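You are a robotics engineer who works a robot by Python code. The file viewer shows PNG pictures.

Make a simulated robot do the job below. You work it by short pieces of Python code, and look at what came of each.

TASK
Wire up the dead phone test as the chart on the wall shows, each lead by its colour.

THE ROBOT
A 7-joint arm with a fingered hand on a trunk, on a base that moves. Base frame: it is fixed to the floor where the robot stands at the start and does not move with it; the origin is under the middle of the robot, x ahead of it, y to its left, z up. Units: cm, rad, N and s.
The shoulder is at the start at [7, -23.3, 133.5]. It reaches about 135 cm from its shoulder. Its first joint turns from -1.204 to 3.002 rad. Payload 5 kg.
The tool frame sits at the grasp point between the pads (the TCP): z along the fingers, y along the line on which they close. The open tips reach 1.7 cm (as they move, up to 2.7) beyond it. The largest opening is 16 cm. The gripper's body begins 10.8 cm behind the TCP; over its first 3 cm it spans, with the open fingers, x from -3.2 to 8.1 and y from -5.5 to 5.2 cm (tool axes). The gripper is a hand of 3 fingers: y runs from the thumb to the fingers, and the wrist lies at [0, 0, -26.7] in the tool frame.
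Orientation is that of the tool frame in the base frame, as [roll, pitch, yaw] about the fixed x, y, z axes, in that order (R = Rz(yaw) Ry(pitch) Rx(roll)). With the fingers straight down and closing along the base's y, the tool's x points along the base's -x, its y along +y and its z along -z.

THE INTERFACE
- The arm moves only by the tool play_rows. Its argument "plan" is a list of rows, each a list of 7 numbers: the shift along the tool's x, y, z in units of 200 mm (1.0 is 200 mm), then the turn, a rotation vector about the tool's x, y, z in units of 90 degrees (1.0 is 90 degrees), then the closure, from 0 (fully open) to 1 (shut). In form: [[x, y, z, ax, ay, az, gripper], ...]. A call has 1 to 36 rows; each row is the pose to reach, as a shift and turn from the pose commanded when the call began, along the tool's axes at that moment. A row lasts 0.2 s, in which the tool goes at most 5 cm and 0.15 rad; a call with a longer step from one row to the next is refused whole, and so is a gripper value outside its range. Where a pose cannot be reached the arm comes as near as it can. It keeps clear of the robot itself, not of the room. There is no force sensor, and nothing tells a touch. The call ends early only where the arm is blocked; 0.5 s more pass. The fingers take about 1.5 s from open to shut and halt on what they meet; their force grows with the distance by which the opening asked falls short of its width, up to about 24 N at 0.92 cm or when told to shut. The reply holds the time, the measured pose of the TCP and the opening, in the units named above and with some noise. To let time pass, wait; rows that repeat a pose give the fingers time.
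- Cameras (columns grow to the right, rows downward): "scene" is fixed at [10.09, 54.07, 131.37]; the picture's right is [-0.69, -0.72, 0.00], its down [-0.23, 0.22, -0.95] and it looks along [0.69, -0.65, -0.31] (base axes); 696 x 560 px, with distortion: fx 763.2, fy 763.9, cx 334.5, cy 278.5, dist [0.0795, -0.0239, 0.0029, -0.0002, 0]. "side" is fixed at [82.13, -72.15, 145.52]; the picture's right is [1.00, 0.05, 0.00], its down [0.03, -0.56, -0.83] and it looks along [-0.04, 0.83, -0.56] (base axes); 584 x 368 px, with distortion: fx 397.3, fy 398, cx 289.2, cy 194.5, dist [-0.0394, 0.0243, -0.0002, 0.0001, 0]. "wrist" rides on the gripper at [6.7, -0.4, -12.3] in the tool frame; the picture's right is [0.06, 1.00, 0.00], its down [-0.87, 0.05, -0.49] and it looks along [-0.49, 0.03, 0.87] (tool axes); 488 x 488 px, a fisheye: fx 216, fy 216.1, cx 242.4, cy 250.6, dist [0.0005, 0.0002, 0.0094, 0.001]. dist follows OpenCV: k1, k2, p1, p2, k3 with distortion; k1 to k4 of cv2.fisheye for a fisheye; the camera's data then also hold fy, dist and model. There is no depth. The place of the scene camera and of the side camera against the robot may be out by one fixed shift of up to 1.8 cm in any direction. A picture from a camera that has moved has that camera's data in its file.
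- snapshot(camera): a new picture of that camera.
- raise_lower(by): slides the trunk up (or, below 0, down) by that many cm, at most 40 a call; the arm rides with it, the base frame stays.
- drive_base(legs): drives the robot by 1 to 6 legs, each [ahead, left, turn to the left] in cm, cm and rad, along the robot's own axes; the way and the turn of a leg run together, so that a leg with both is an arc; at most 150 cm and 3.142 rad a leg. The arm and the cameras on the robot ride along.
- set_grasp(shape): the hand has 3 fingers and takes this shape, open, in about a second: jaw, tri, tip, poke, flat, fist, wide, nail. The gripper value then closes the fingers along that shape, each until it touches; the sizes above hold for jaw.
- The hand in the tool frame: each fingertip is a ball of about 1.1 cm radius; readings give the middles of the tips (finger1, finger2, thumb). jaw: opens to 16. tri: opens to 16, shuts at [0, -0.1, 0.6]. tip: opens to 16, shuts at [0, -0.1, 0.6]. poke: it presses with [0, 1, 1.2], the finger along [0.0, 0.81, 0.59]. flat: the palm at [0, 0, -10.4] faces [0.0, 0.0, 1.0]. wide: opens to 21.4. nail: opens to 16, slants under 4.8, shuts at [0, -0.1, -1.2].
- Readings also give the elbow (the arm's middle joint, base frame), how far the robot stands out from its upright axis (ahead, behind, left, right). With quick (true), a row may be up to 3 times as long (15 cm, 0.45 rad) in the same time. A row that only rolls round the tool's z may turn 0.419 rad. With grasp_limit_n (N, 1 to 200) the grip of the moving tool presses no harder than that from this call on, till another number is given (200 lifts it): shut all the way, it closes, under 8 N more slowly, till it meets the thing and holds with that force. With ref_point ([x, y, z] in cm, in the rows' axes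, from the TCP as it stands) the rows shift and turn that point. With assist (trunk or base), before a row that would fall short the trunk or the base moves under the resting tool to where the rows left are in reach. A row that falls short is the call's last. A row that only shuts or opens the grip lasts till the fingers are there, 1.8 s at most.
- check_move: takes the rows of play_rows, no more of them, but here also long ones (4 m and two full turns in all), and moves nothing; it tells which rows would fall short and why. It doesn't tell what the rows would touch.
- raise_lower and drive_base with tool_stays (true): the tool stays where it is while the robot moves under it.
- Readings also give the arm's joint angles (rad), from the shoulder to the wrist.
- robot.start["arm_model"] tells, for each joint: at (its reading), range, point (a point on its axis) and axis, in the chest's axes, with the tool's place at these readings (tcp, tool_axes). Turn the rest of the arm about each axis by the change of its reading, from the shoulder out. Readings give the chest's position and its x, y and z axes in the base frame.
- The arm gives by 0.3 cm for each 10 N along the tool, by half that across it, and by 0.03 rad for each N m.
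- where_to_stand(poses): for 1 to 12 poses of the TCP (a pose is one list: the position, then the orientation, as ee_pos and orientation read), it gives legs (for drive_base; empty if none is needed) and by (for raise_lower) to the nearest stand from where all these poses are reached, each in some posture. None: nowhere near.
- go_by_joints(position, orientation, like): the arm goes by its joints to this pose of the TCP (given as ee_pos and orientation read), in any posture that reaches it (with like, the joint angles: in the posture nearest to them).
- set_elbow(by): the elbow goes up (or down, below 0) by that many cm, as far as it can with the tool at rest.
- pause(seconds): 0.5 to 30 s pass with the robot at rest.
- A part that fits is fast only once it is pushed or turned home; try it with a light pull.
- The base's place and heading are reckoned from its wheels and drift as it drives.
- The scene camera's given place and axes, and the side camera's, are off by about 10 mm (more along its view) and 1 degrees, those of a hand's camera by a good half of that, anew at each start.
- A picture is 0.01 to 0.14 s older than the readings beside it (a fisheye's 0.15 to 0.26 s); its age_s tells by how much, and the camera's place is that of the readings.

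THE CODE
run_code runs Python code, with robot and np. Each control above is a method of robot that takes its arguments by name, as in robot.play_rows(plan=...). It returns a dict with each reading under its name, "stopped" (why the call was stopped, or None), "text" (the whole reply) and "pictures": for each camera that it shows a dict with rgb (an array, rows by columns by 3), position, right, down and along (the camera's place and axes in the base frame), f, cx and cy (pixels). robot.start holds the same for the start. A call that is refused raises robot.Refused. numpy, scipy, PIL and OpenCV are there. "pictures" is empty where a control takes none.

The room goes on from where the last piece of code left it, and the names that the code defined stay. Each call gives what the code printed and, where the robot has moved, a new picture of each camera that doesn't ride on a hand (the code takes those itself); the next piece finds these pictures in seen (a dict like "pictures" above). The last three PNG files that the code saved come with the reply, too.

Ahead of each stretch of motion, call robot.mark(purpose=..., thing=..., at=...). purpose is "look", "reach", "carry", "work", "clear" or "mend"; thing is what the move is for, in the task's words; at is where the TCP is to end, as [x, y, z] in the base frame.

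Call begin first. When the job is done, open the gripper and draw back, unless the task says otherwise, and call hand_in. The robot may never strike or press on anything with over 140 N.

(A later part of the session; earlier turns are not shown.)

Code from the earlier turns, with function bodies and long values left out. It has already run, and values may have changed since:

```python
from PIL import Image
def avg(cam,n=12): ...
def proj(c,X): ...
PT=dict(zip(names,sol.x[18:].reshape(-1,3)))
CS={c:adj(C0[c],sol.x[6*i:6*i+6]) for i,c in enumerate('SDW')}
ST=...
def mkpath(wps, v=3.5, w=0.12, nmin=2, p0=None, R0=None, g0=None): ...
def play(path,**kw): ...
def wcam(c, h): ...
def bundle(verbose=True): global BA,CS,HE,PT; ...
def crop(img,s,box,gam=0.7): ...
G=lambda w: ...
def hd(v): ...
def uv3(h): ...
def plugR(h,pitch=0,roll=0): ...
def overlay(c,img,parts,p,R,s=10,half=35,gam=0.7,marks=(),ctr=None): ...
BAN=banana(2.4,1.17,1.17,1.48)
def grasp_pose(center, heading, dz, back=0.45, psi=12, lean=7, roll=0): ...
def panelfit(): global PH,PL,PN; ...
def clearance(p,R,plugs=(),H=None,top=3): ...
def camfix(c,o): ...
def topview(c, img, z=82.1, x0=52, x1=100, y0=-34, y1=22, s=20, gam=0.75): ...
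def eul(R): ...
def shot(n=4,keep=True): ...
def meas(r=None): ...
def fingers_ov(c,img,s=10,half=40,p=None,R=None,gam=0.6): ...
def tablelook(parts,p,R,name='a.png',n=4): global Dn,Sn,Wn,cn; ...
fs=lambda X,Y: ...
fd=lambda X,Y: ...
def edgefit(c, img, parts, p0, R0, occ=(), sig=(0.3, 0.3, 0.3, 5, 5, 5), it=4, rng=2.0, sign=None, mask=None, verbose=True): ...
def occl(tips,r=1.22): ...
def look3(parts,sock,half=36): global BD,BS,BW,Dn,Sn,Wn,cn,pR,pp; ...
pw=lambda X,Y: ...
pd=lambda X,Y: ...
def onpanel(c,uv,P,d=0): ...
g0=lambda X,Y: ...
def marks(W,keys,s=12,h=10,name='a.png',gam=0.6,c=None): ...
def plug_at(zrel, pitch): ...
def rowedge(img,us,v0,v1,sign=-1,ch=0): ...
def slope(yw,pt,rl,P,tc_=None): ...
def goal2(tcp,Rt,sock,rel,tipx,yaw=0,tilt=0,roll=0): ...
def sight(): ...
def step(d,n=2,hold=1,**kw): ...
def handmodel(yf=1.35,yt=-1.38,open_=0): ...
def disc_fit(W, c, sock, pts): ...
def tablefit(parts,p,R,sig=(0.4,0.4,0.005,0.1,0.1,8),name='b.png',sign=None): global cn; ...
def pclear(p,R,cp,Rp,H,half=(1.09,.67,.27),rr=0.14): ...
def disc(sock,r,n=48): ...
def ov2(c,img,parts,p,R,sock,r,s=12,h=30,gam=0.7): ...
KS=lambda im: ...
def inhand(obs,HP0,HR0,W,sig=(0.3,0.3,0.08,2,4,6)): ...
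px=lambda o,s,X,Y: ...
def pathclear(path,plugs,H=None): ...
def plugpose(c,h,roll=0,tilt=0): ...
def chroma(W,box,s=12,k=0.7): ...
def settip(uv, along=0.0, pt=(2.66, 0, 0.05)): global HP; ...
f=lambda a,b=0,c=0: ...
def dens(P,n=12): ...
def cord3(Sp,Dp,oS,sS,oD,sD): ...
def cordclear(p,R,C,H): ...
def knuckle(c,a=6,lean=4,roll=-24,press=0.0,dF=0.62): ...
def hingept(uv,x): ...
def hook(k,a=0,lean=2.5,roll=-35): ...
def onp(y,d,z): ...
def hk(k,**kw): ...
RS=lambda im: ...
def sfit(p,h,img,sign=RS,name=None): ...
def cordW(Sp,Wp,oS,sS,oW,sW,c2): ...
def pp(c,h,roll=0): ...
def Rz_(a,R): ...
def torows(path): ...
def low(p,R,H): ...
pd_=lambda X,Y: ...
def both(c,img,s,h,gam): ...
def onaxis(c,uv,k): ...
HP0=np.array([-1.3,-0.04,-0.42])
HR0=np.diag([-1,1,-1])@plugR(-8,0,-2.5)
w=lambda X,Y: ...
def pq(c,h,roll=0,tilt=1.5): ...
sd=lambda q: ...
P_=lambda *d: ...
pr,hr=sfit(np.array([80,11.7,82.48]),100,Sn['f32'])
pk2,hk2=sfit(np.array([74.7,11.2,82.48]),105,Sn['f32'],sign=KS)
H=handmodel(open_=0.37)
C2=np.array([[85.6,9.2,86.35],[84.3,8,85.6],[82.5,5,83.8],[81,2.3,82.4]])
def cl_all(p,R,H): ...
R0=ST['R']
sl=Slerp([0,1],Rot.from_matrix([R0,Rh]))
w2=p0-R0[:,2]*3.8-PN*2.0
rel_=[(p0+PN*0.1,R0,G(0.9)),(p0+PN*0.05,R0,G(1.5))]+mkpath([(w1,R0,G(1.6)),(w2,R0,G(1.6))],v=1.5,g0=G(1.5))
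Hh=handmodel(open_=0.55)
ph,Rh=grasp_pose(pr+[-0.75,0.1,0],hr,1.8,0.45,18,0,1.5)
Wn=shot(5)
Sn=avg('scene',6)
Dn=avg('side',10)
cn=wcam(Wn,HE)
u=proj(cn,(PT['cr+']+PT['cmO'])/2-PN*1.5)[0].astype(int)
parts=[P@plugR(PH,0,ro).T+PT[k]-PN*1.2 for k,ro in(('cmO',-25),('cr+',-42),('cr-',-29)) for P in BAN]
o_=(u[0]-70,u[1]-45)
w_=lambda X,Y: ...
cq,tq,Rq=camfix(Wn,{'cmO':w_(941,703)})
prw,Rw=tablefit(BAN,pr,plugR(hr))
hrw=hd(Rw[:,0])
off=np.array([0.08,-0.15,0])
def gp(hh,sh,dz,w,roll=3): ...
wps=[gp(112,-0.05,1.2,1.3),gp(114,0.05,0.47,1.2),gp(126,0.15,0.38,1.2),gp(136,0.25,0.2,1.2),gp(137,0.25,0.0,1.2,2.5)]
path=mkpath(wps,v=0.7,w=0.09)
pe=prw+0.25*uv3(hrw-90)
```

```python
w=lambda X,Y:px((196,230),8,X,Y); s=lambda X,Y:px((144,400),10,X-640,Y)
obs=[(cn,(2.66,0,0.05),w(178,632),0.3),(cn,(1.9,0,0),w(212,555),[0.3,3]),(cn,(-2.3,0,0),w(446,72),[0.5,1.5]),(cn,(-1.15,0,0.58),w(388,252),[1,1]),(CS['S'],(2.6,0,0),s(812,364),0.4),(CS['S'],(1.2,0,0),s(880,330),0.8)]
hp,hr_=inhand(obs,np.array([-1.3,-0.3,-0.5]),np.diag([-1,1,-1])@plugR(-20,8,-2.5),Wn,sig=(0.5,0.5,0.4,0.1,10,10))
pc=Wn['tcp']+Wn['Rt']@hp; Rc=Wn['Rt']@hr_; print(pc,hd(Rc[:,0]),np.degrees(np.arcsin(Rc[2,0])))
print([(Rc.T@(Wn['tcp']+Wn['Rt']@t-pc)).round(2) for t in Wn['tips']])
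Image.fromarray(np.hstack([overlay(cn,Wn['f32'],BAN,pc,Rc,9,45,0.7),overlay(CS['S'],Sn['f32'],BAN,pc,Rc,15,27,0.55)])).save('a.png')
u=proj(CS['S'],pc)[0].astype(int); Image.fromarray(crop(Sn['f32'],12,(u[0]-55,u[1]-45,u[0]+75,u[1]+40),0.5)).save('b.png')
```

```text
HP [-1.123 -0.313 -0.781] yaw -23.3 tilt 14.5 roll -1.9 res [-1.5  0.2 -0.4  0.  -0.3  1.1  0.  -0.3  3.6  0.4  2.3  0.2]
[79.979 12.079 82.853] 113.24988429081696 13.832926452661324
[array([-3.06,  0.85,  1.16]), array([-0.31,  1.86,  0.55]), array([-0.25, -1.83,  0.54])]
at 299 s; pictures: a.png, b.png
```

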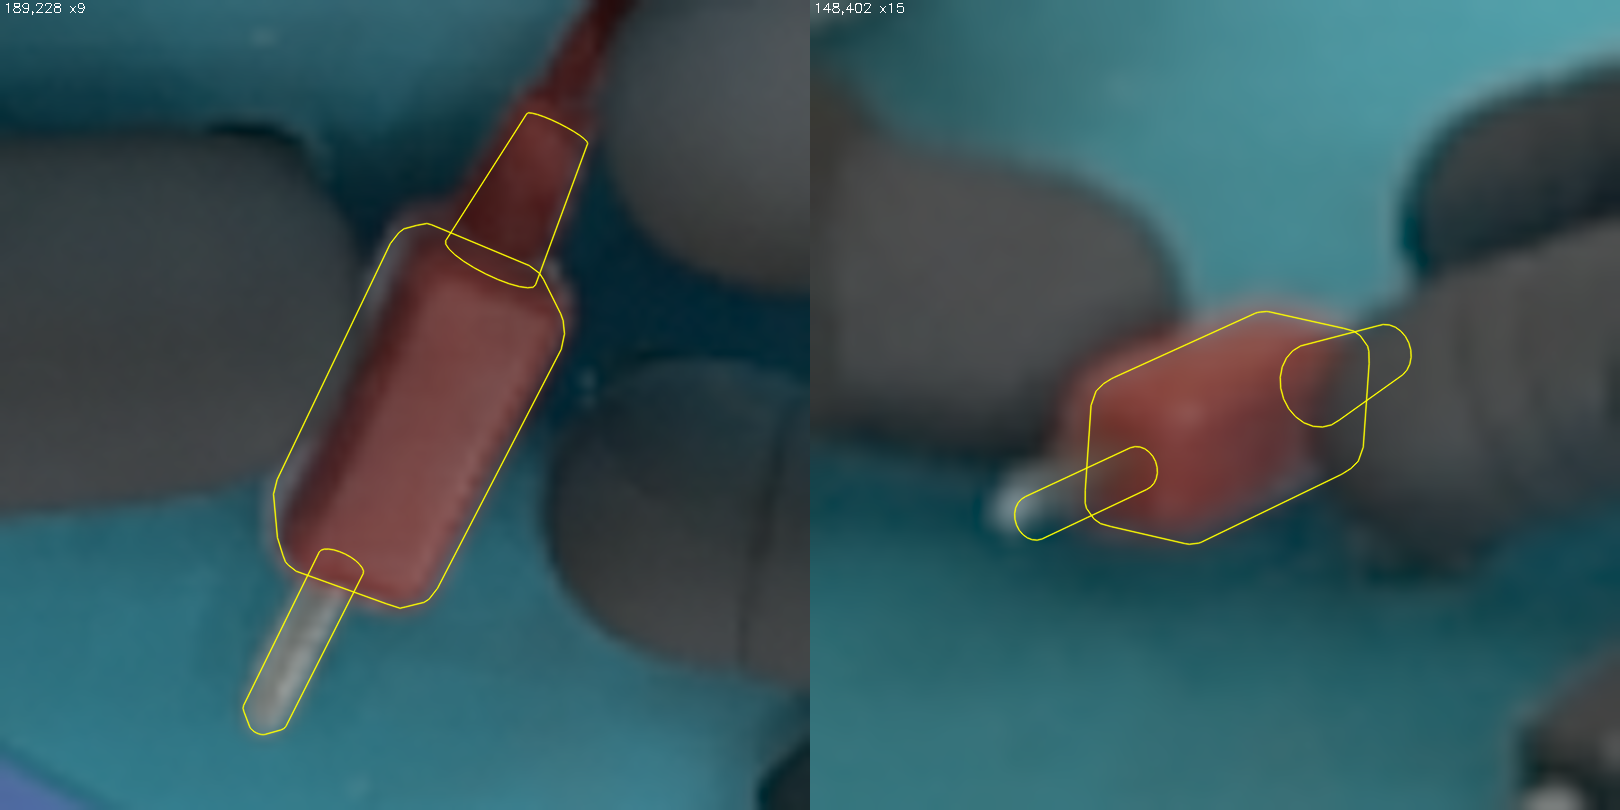

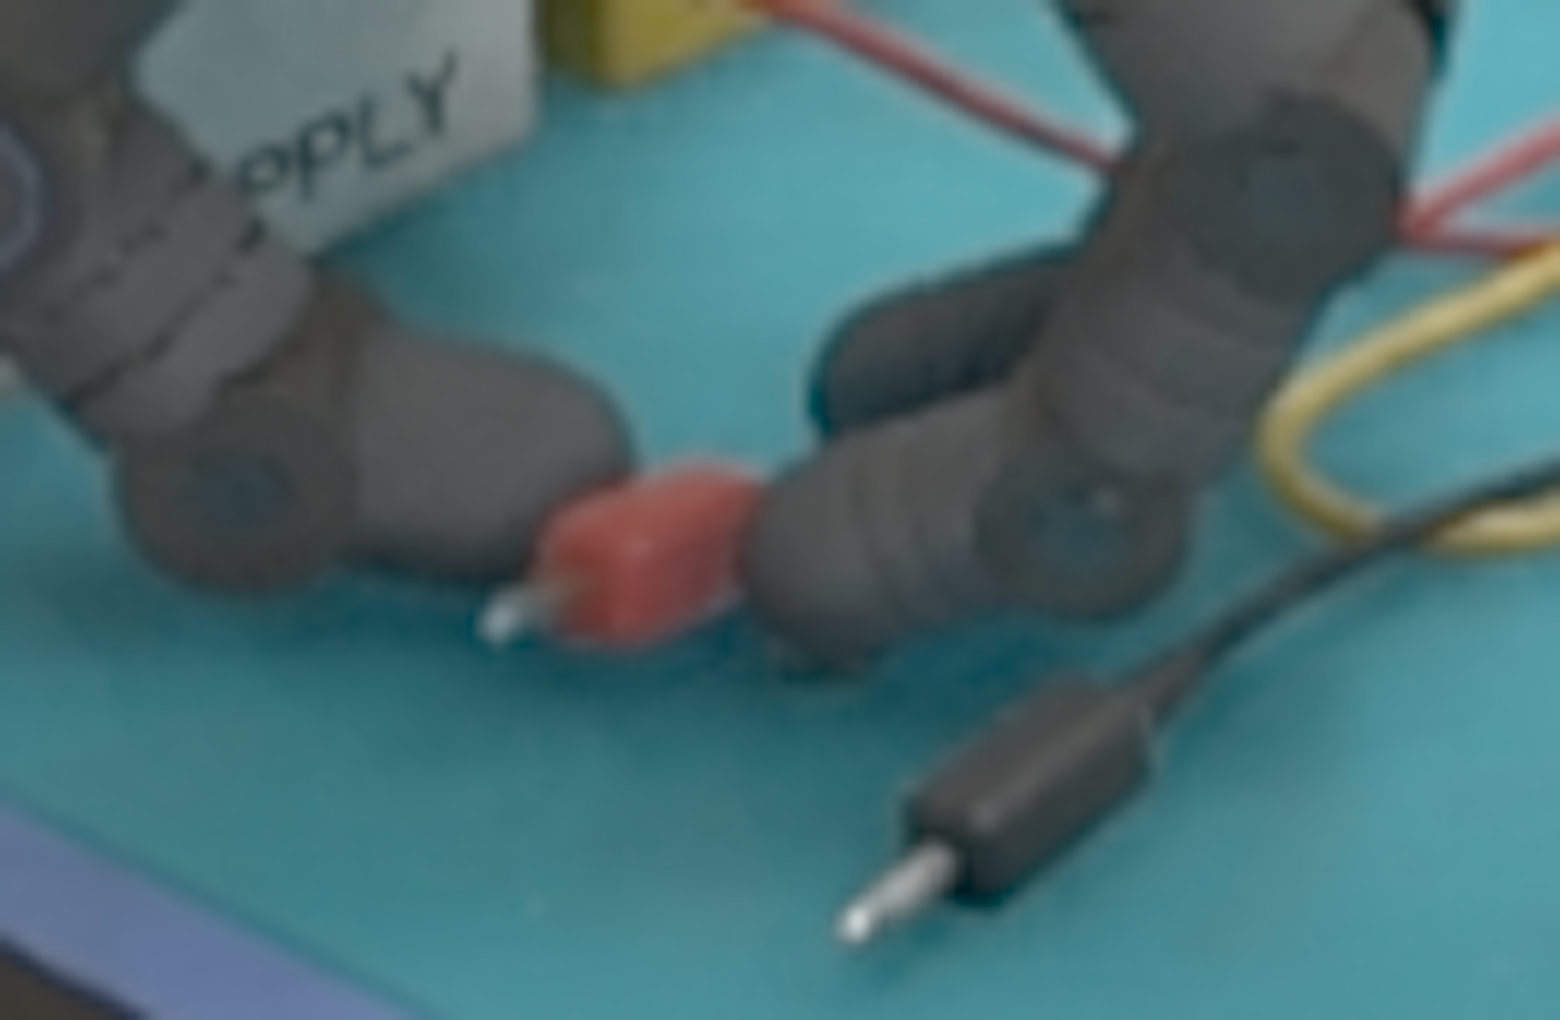

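```python
p0=ST['p']+[0,0,0.08]; R0=ST['R']
robot.mark(purpose='carry',thing='red lead, free plug',at=[float(x) for x in p0+[-0.8,0,2.0]])
rows=[(p0,R0,G(w)) for w in (0.85,0.5,0.2,0.05)]+[(p0+[dx,0,dz],R0,G(0.05)) for dx,dz in ((-0.05,0.3),(-0.3,0.9),(-0.6,1.5),(-0.8,2.0))]
print([cl_all(p+off+[0,0,0.25],R,handmodel(open_=0.05))[:2] for p,R,_ in rows[3:]])
r=play(rows,grasp_limit_n=16)
HP,HR=HP0,HR0
Wn=shot(4); pc=Wn['tcp']+Wn['Rt']@HP; Rc=Wn['Rt']@HR
tablelook(BAN,pc,Rc)
```

```text
[((0.46, 'Fmid', 'cord'), (0.86, 'Tprox', 'ps')), ((0.66, 'Fmid', 'cord'), (0.91, 'Tprox', 'ps')), ((1.12, 'Fmid', 'body'), (1.08, 'Tprox', 'knL')), ((1.51, 'Fmid', 'body'), (0.85, 'Tprox', 'knL')), ((1.94, 'Fdist', 'body'), (0.74, 'Tprox', 'knL'))]
stopped None | t 301.2 | pos [79.72 11.06 83.99] err [-0.014 -0.181  0.235] roterr deg [-0.048  0.     0.152] | open 0.59
  tips [[1.54, 1.43, -1.13], [-1.53, 1.31, -1.21], [0.02, -1.37, -1.3]] q [1.698, 0.463, -2.187, 1.412, -1.073, 0.204, -1.433] elbow [51.59, -12.2, 141.07]
tcp [79.703 11.019 83.963] tips (B,F,T) in plug frame [array([-3.02,  1.03,  0.76]), array([0.04, 1.33, 0.85]), array([-1.12, -1.54,  0.81])]
at 301 s; pictures: scene, side, a.png
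```

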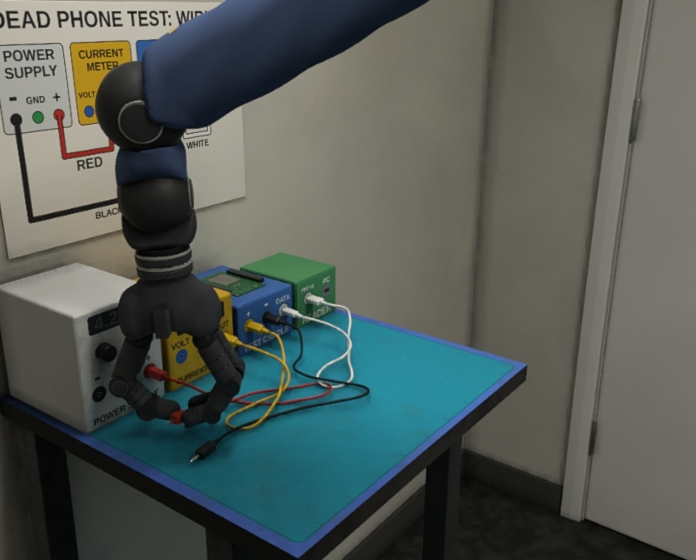

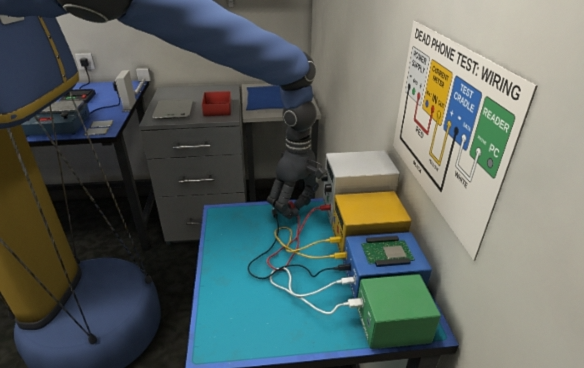

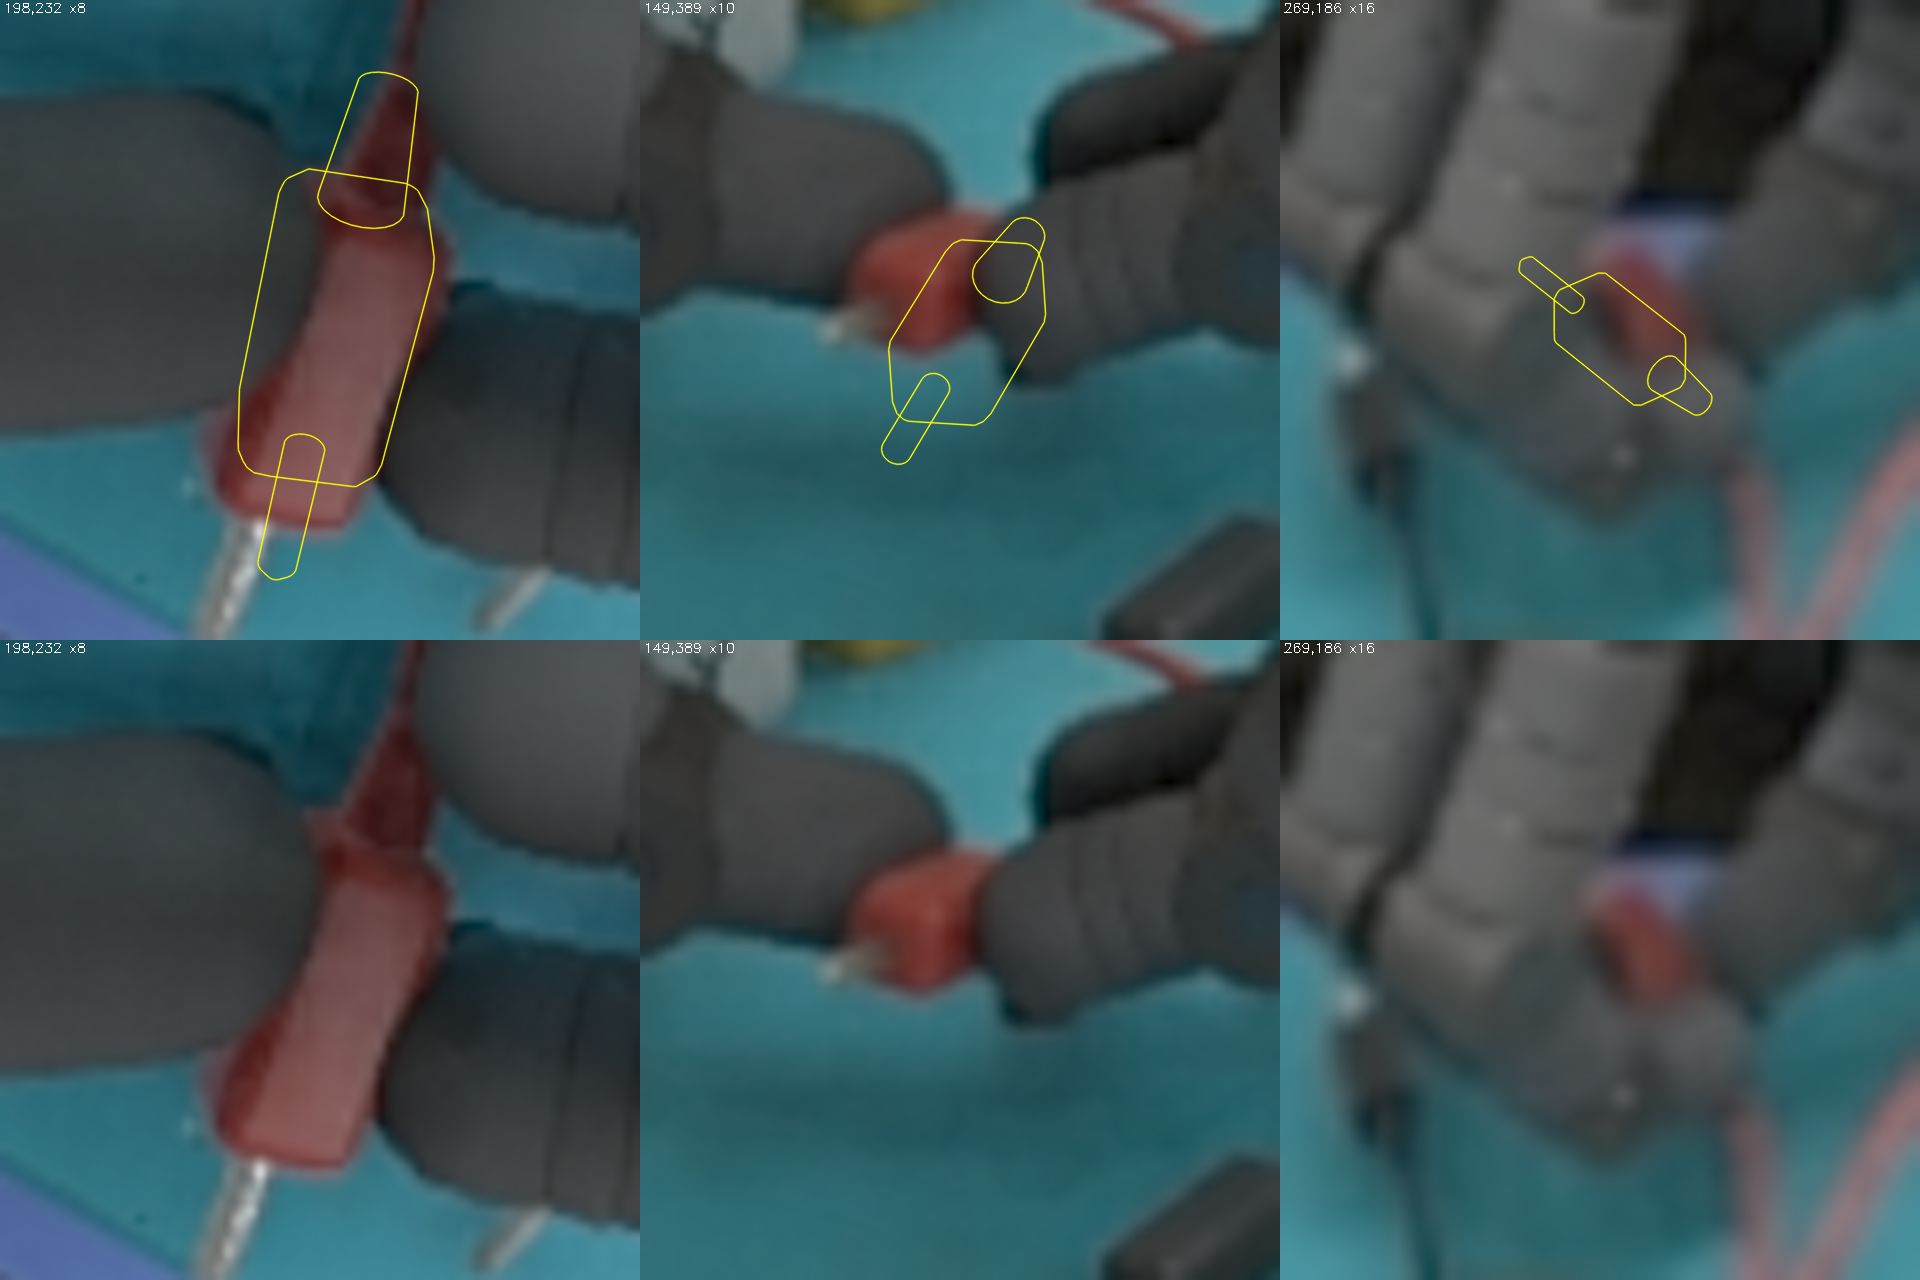

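```python
pk2,hk2=sfit(pk2,hk2,Sn['f32'],sign=KS)
off=np.array([0.03,-0.18,0]); Hc=handmodel(open_=0.05)
def gq(x,y,hh,dz,roll=2.5):
    p,R=grasp_pose(np.array([x,y,82.48])-off,hh-10,dz-0.22,0.45,10,0,roll); return p,R,ST['g']
for hh in(102,106,110,115):
  for x,y in((80.0,12.2),(80.2,12.2),(80.2,12.6),(80.3,11.9)):
    p,R,_=gq(x,y,hh,0.1); p2,R2,_=gq(x,y,hh,0.6); print(hh,x,y,cl_all(p+off+[0,0,0.22],R,Hc)[:2],cl_all(p2+off+[0,0,0.22],R2,Hc)[1])
```

```text
plug [74.62 11.74 82.48] heading 106.5 from panel 14.04
102 80.0 12.2 ((0.08, 'Fmid', 'body'), (0.51, 'Tprox', 'ps')) (0.51, 'Tprox', 'knR')
102 80.2 12.2 ((0.22, 'Fmid', 'body'), (0.32, 'Tprox', 'ps')) (0.32, 'Tprox', 'ps')
102 80.2 12.6 ((0.29, 'Fmid', 'body'), (0.26, 'Tprox', 'ps')) (0.26, 'Tprox', 'ps')
102 80.3 11.9 ((0.23, 'Fmid', 'body'), (0.26, 'Tprox', 'ps')) (0.16, 'Tprox', 'knR')
106 80.0 12.2 ((0.06, 'Fmid', 'body'), (0.38, 'Tprox', 'ps')) (0.38, 'Tprox', 'ps')
106 80.2 12.2 ((0.19, 'Fmid', 'body'), (0.18, 'Tprox', 'ps')) (0.18, 'Tprox', 'ps')
106 80.2 12.6 ((0.28, 'Fmid', 'body'), (0.12, 'Tprox', 'ps')) (0.12, 'Tprox', 'ps')
106 80.3 11.9 ((0.2, 'Fmid', 'body'), (0.13, 'Tprox', 'ps')) (0.13, 'Tprox', 'ps')
110 80.0 12.2 ((0.05, 'Fmid', 'body'), (0.28, 'Tprox', 'ps')) (0.28, 'Tprox', 'ps')
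110 80.2 12.2 ((0.18, 'Fmid', 'body'), (0.08, 'Tprox', 'ps')) (0.08, 'Tprox', 'ps')
110 80.2 12.6 ((0.27, 'Fmid', 'body'), (0.02, 'Tprox', 'ps')) (0.02, 'Tprox', 'ps')
110 80.3 11.9 ((0.2, 'Fmid', 'body'), (0.03, 'Tprox', 'ps')) (0.03, 'Tprox', 'ps')
115 80.0 12.2 ((0.07, 'Fmid', 'body'), (0.22, 'Tprox', 'ps')) (0.22, 'Tprox', 'ps')
115 80.2 12.2 ((0.15, 'Fmid', 'body'), (0.02, 'Tprox', 'ps')) (0.02, 'Tprox', 'ps')
115 80.2 12.6 ((0.22, 'Fmid', 'body'), (-0.04, 'Tprox', 'ps')) (-0.04, 'Tprox', 'ps')
115 80.3 11.9 ((0.15, 'Fmid', 'body'), (-0.03, 'Tprox', 'ps')) (-0.03, 'Tprox', 'ps')
at 301 s; pictures: none, as the robot has not moved
```

```python
wps=[gq(79.9,12.2,118,1.25,-1),gq(80.45,12.3,103,0.85,-3.5),gq(80.5,12.3,102,0.2,-3.5),gq(78.7,12.3,102,0.17,-3.5),gq(79.1,12.3,104,0.0,2.5)]
path=mkpath(wps,v=0.7,w=0.11); print(len(path))
for p,R,_ in path:
    q=p+off+[0,0,0.22]; print(q.round(2),cl_all(q,R,Hc),low(q,R,Hc)['Fdist'],low(q,R,Hc)['Fmid'])
```

```text
12
[79.84 11.07 83.87] ((1.75, 'Fmid', 'body'), (0.69, 'Tprox', 'knL'), (2.95, 'Bdist')) 1.98 2.74
[80.05 11.09 83.6 ] ((1.31, 'Fmid', 'body'), (0.72, 'Tprox', 'knL'), (2.96, 'Bdist')) 1.69 2.4
[80.25 11.11 83.34] ((0.98, 'Fmid', 'body'), (0.62, 'Tprox', 'knL'), (3.02, 'Bdist')) 1.41 2.06
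[80.41 11.12 83.13] ((0.74, 'Fmid', 'body'), (0.56, 'Tprox', 'ps'), (2.72, 'Tmid')) 1.18 1.77
[80.56 11.12 82.99] ((0.67, 'Fmid', 'body'), (0.44, 'Tprox', 'ps'), (2.29, 'Tmid')) 1.02 1.56
[80.68 11.12 82.86] ((0.63, 'Fmid', 'body'), (0.43, 'Tprox', 'ps'), (1.86, 'Tmid')) 0.86 1.36
[80.74 11.12 82.39] ((0.39, 'Fmid', 'body'), (0.47, 'Tprox', 'ps'), (1.58, 'Tmid')) 0.38 0.85
[80.58 11.12 82.08] ((0.12, 'Fmid', 'body'), (0.64, 'Tprox', 'ps'), (1.49, 'Tprox')) 0.08 0.55
[79.69 11.12 82.07] ((-0.53, 'Fmid', 'body'), (1.03, 'Tprox', 'plug ps+'), (1.44, 'Tprox')) 0.07 0.54
[78.97 11.12 82.06] ((-0.66, 'Fdist', 'body'), (1.2, 'Tprox', 'plug ps+'), (1.54, 'Tprox')) 0.06 0.53
[79.1  11.12 81.95] ((-0.47, 'Fmid', 'body'), (1.26, 'Tprox', 'plug ps+'), (1.55, 'Tprox')) 0.03 0.71
[79.26 11.12 81.88] ((-0.4, 'Fmid', 'body'), (1.28, 'Tprox', 'plug ps+'), (1.54, 'Tprox')) -0.01 0.77
at 301 s; pictures: none, as the robot has not moved
```

```python
robot.mark(purpose='mend',thing='red lead, free plug held crooked: lay it down to pinch anew',at=[float(x) for x in path[-1][0]])
pe,Re,_=path[-1]
r=play(path+[(pe,Re,G(0.8)),(pe,Re,G(1.25))])
pe_=np.array([79.1,12.3,82.48])
tablelook(BAN,pe_,plugR(94))
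Image.fromarray(crop(Wn['f32'],5,(140,170,380,340))).save('c.png')
```

```text
stopped None | t 305.0 | pos [79.25 11.36 81.89] err [0.02  0.06  0.235] roterr deg [ 0.251 -0.196  0.033] | open 1.29
  tips [[1.47, 1.65, -1.03], [-1.47, 1.7, -1.12], [0.01, -1.84, -1.41]] q [1.614, 0.499, -2.073, 1.389, -1.126, 0.147, -0.911] elbow [50.86, -13.68, 136.91]
tcp [79.254 11.317 81.925] tips (B,F,T) in plug frame [array([-2.73,  1.24,  0.52]), array([0.15, 1.8 , 0.65]), array([-0.68, -1.95,  0.78])]
at 305 s; pictures: scene, side, a.png, c.png
```

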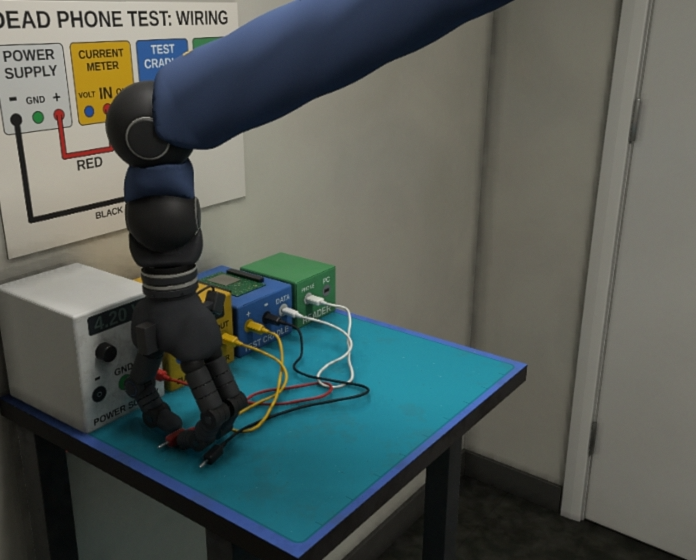

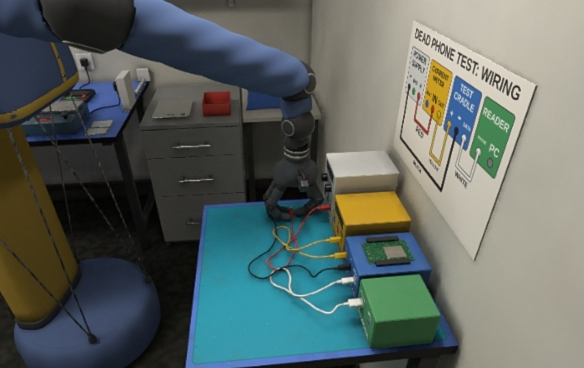

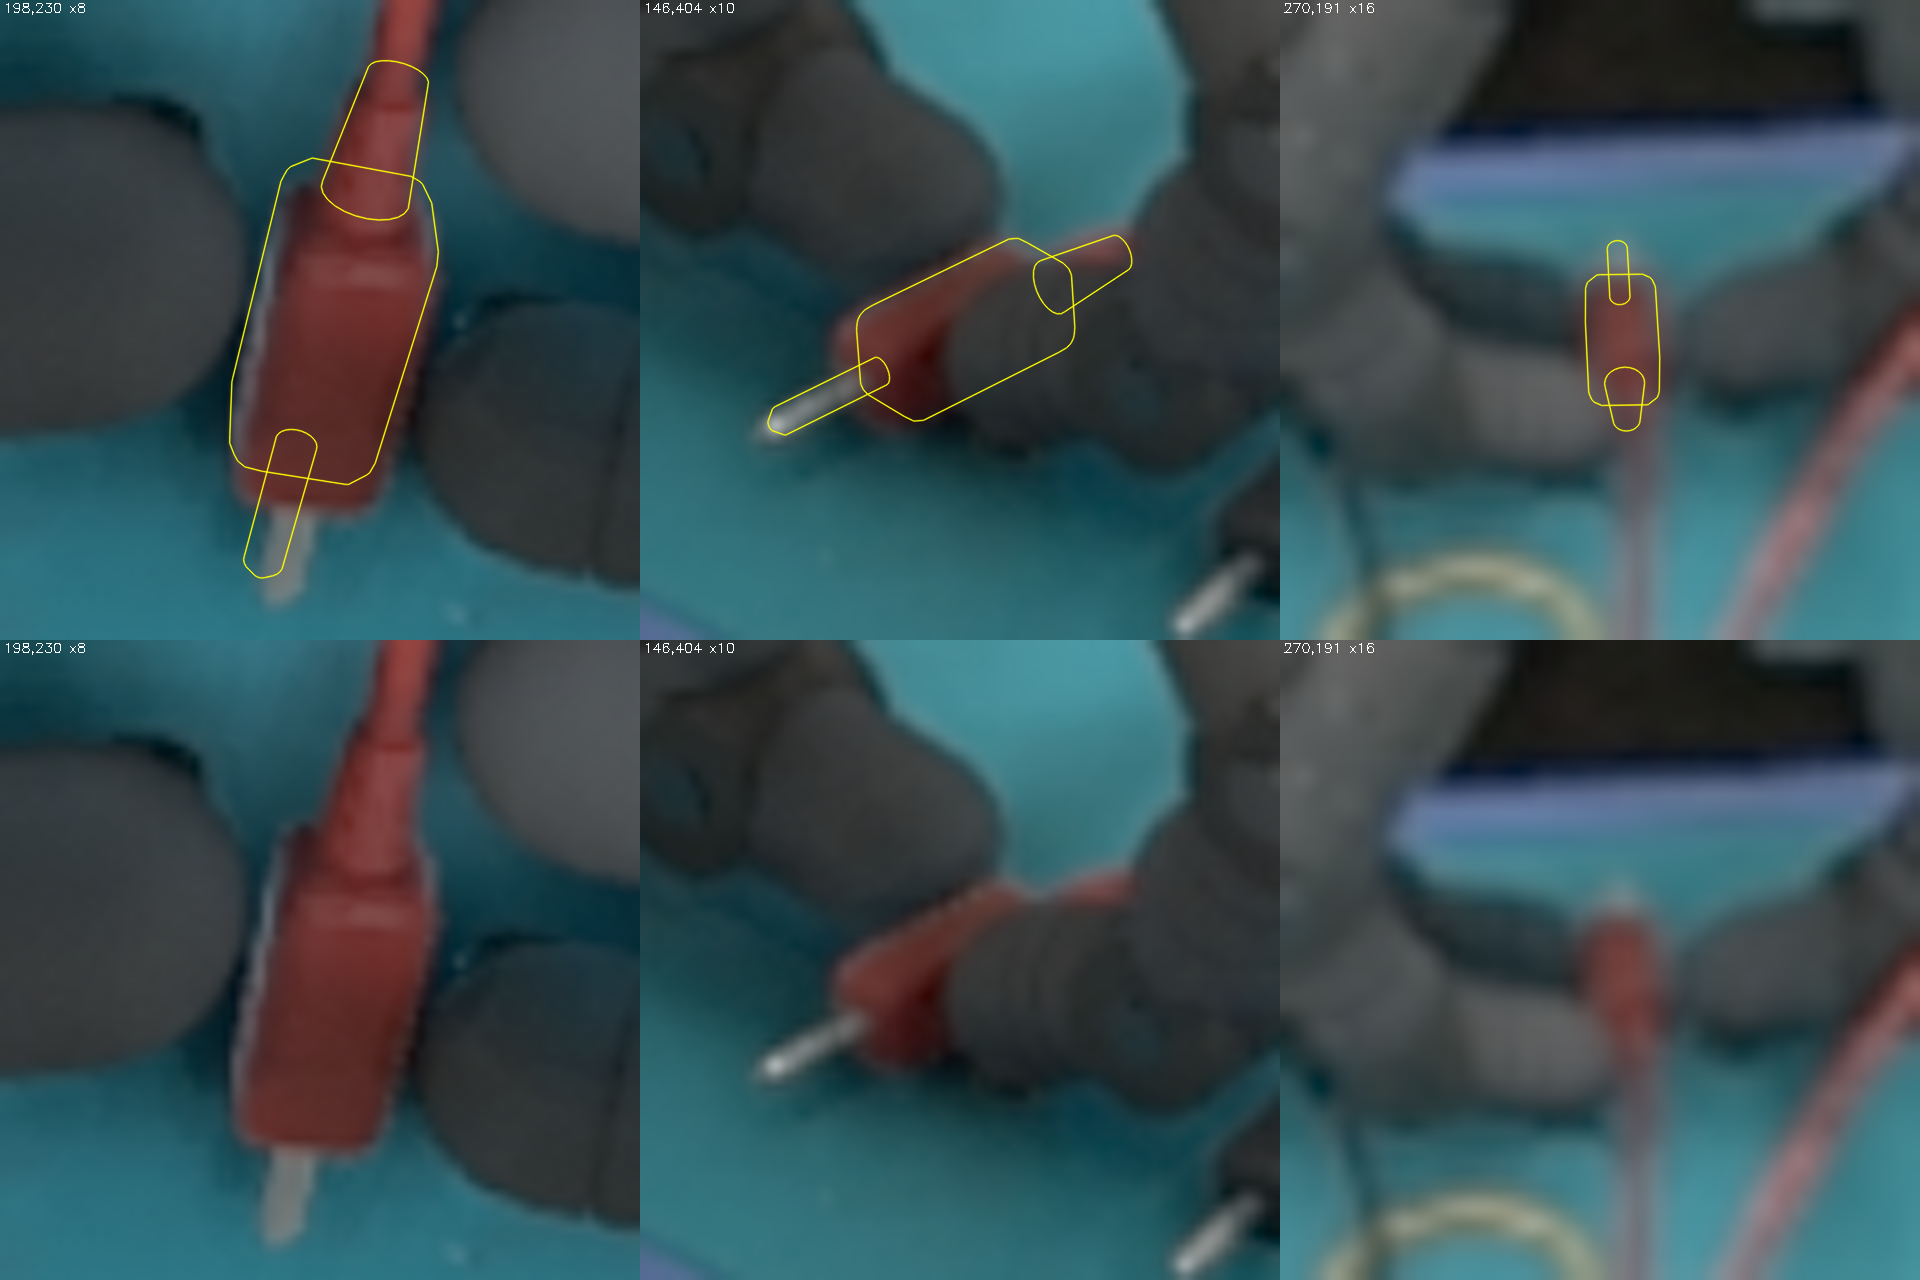

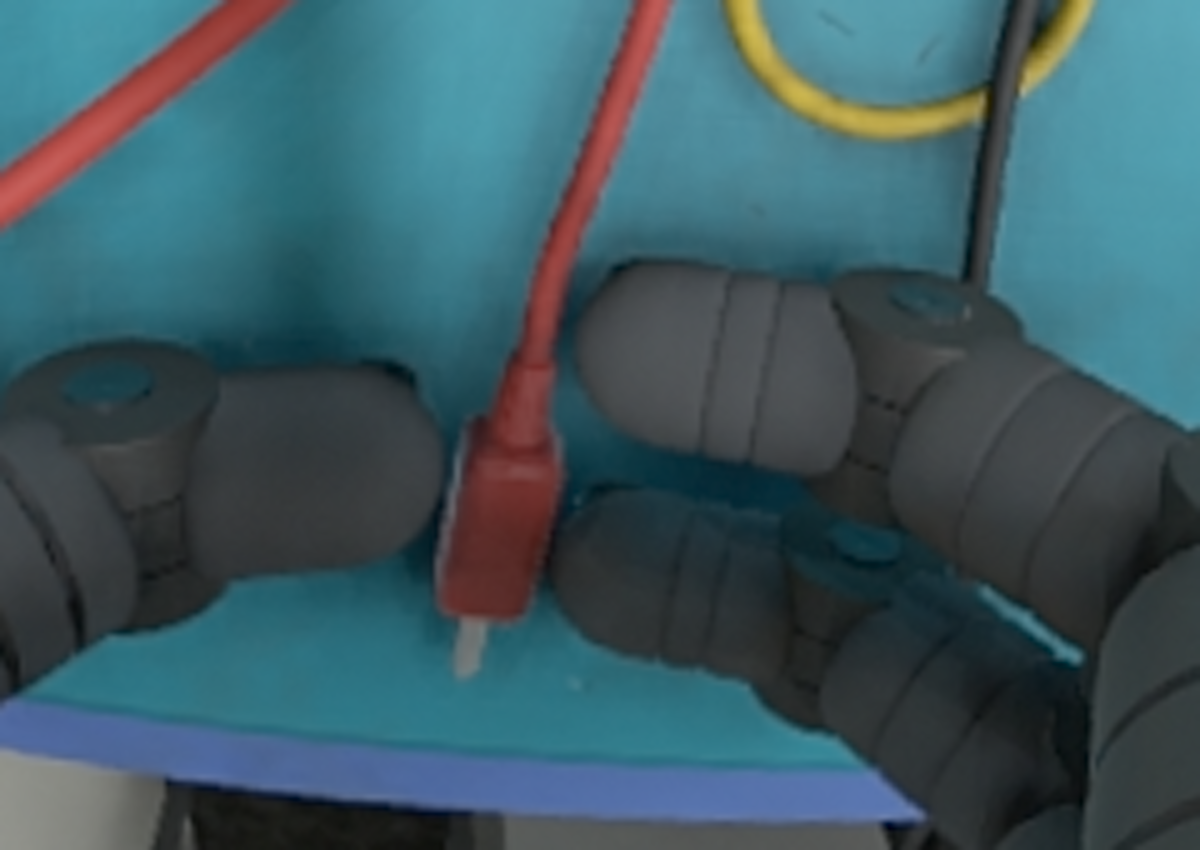

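```python
p0=ST['p'].copy(); R0=ST['R']
robot.mark(purpose='carry',thing='red lead, free plug',at=[float(x) for x in p0+[-0.8,0,2.0]])
rows=[(p0,R0,G(w)) for w in (0.85,0.5,0.2,0.05)]+[(p0+[dx,0,dz],R0,G(0.05)) for dx,dz in ((0,0.3),(-0.15,0.9),(-0.5,1.5),(-0.8,2.0))]
print([cl_all(p+off+[0,0,0.25],R,Hc)[1] for p,R,_ in rows[3:]])
r=play(rows,grasp_limit_n=16)
HP,HR=HP0,HR0
Wn=shot(4); pc=Wn['tcp']+Wn['Rt']@HP; Rc=Wn['Rt']@HR
tablelook(BAN,pc,Rc)
Image.fromarray(np.hstack([topview(CS['S'],Sn['f32'],z=82.3,x0=60,x1=96,y0=-24,y1=22,s=20),topview(CS['D'],Dn['f32'],z=82.3,x0=60,x1=96,y0=-24,y1=22,s=20)])).save('c.png')
```

```text
[(1.28, 'Tprox', 'plug ps+'), (1.28, 'Tprox', 'plug ps+'), (1.31, 'Tprox', 'plug ps+'), (1.39, 'Tprox', 'knR'), (1.4, 'Tprox', 'knR')]
stopped None | t 307.3 | pos [78.44 11.16 83.7 ] err [ 0.01  -0.14   0.045] roterr deg [ 0.251 -0.196  0.033] | open 0.59
  tips [[1.5, 1.21, -1.22], [-1.57, 1.37, -1.19], [0.01, -1.34, -1.4]] q [1.637, 0.518, -2.063, 1.431, -1.145, 0.145, -0.895] elbow [50.84, -14.92, 138.21]
tcp [78.54  11.314 83.8  ] tips (B,F,T) in plug frame [array([-2.96,  0.81,  0.83]), array([0.06, 1.4 , 0.83]), array([-1.13, -1.51,  0.91])]
at 309 s; pictures: scene, side, a.png, c.png
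```

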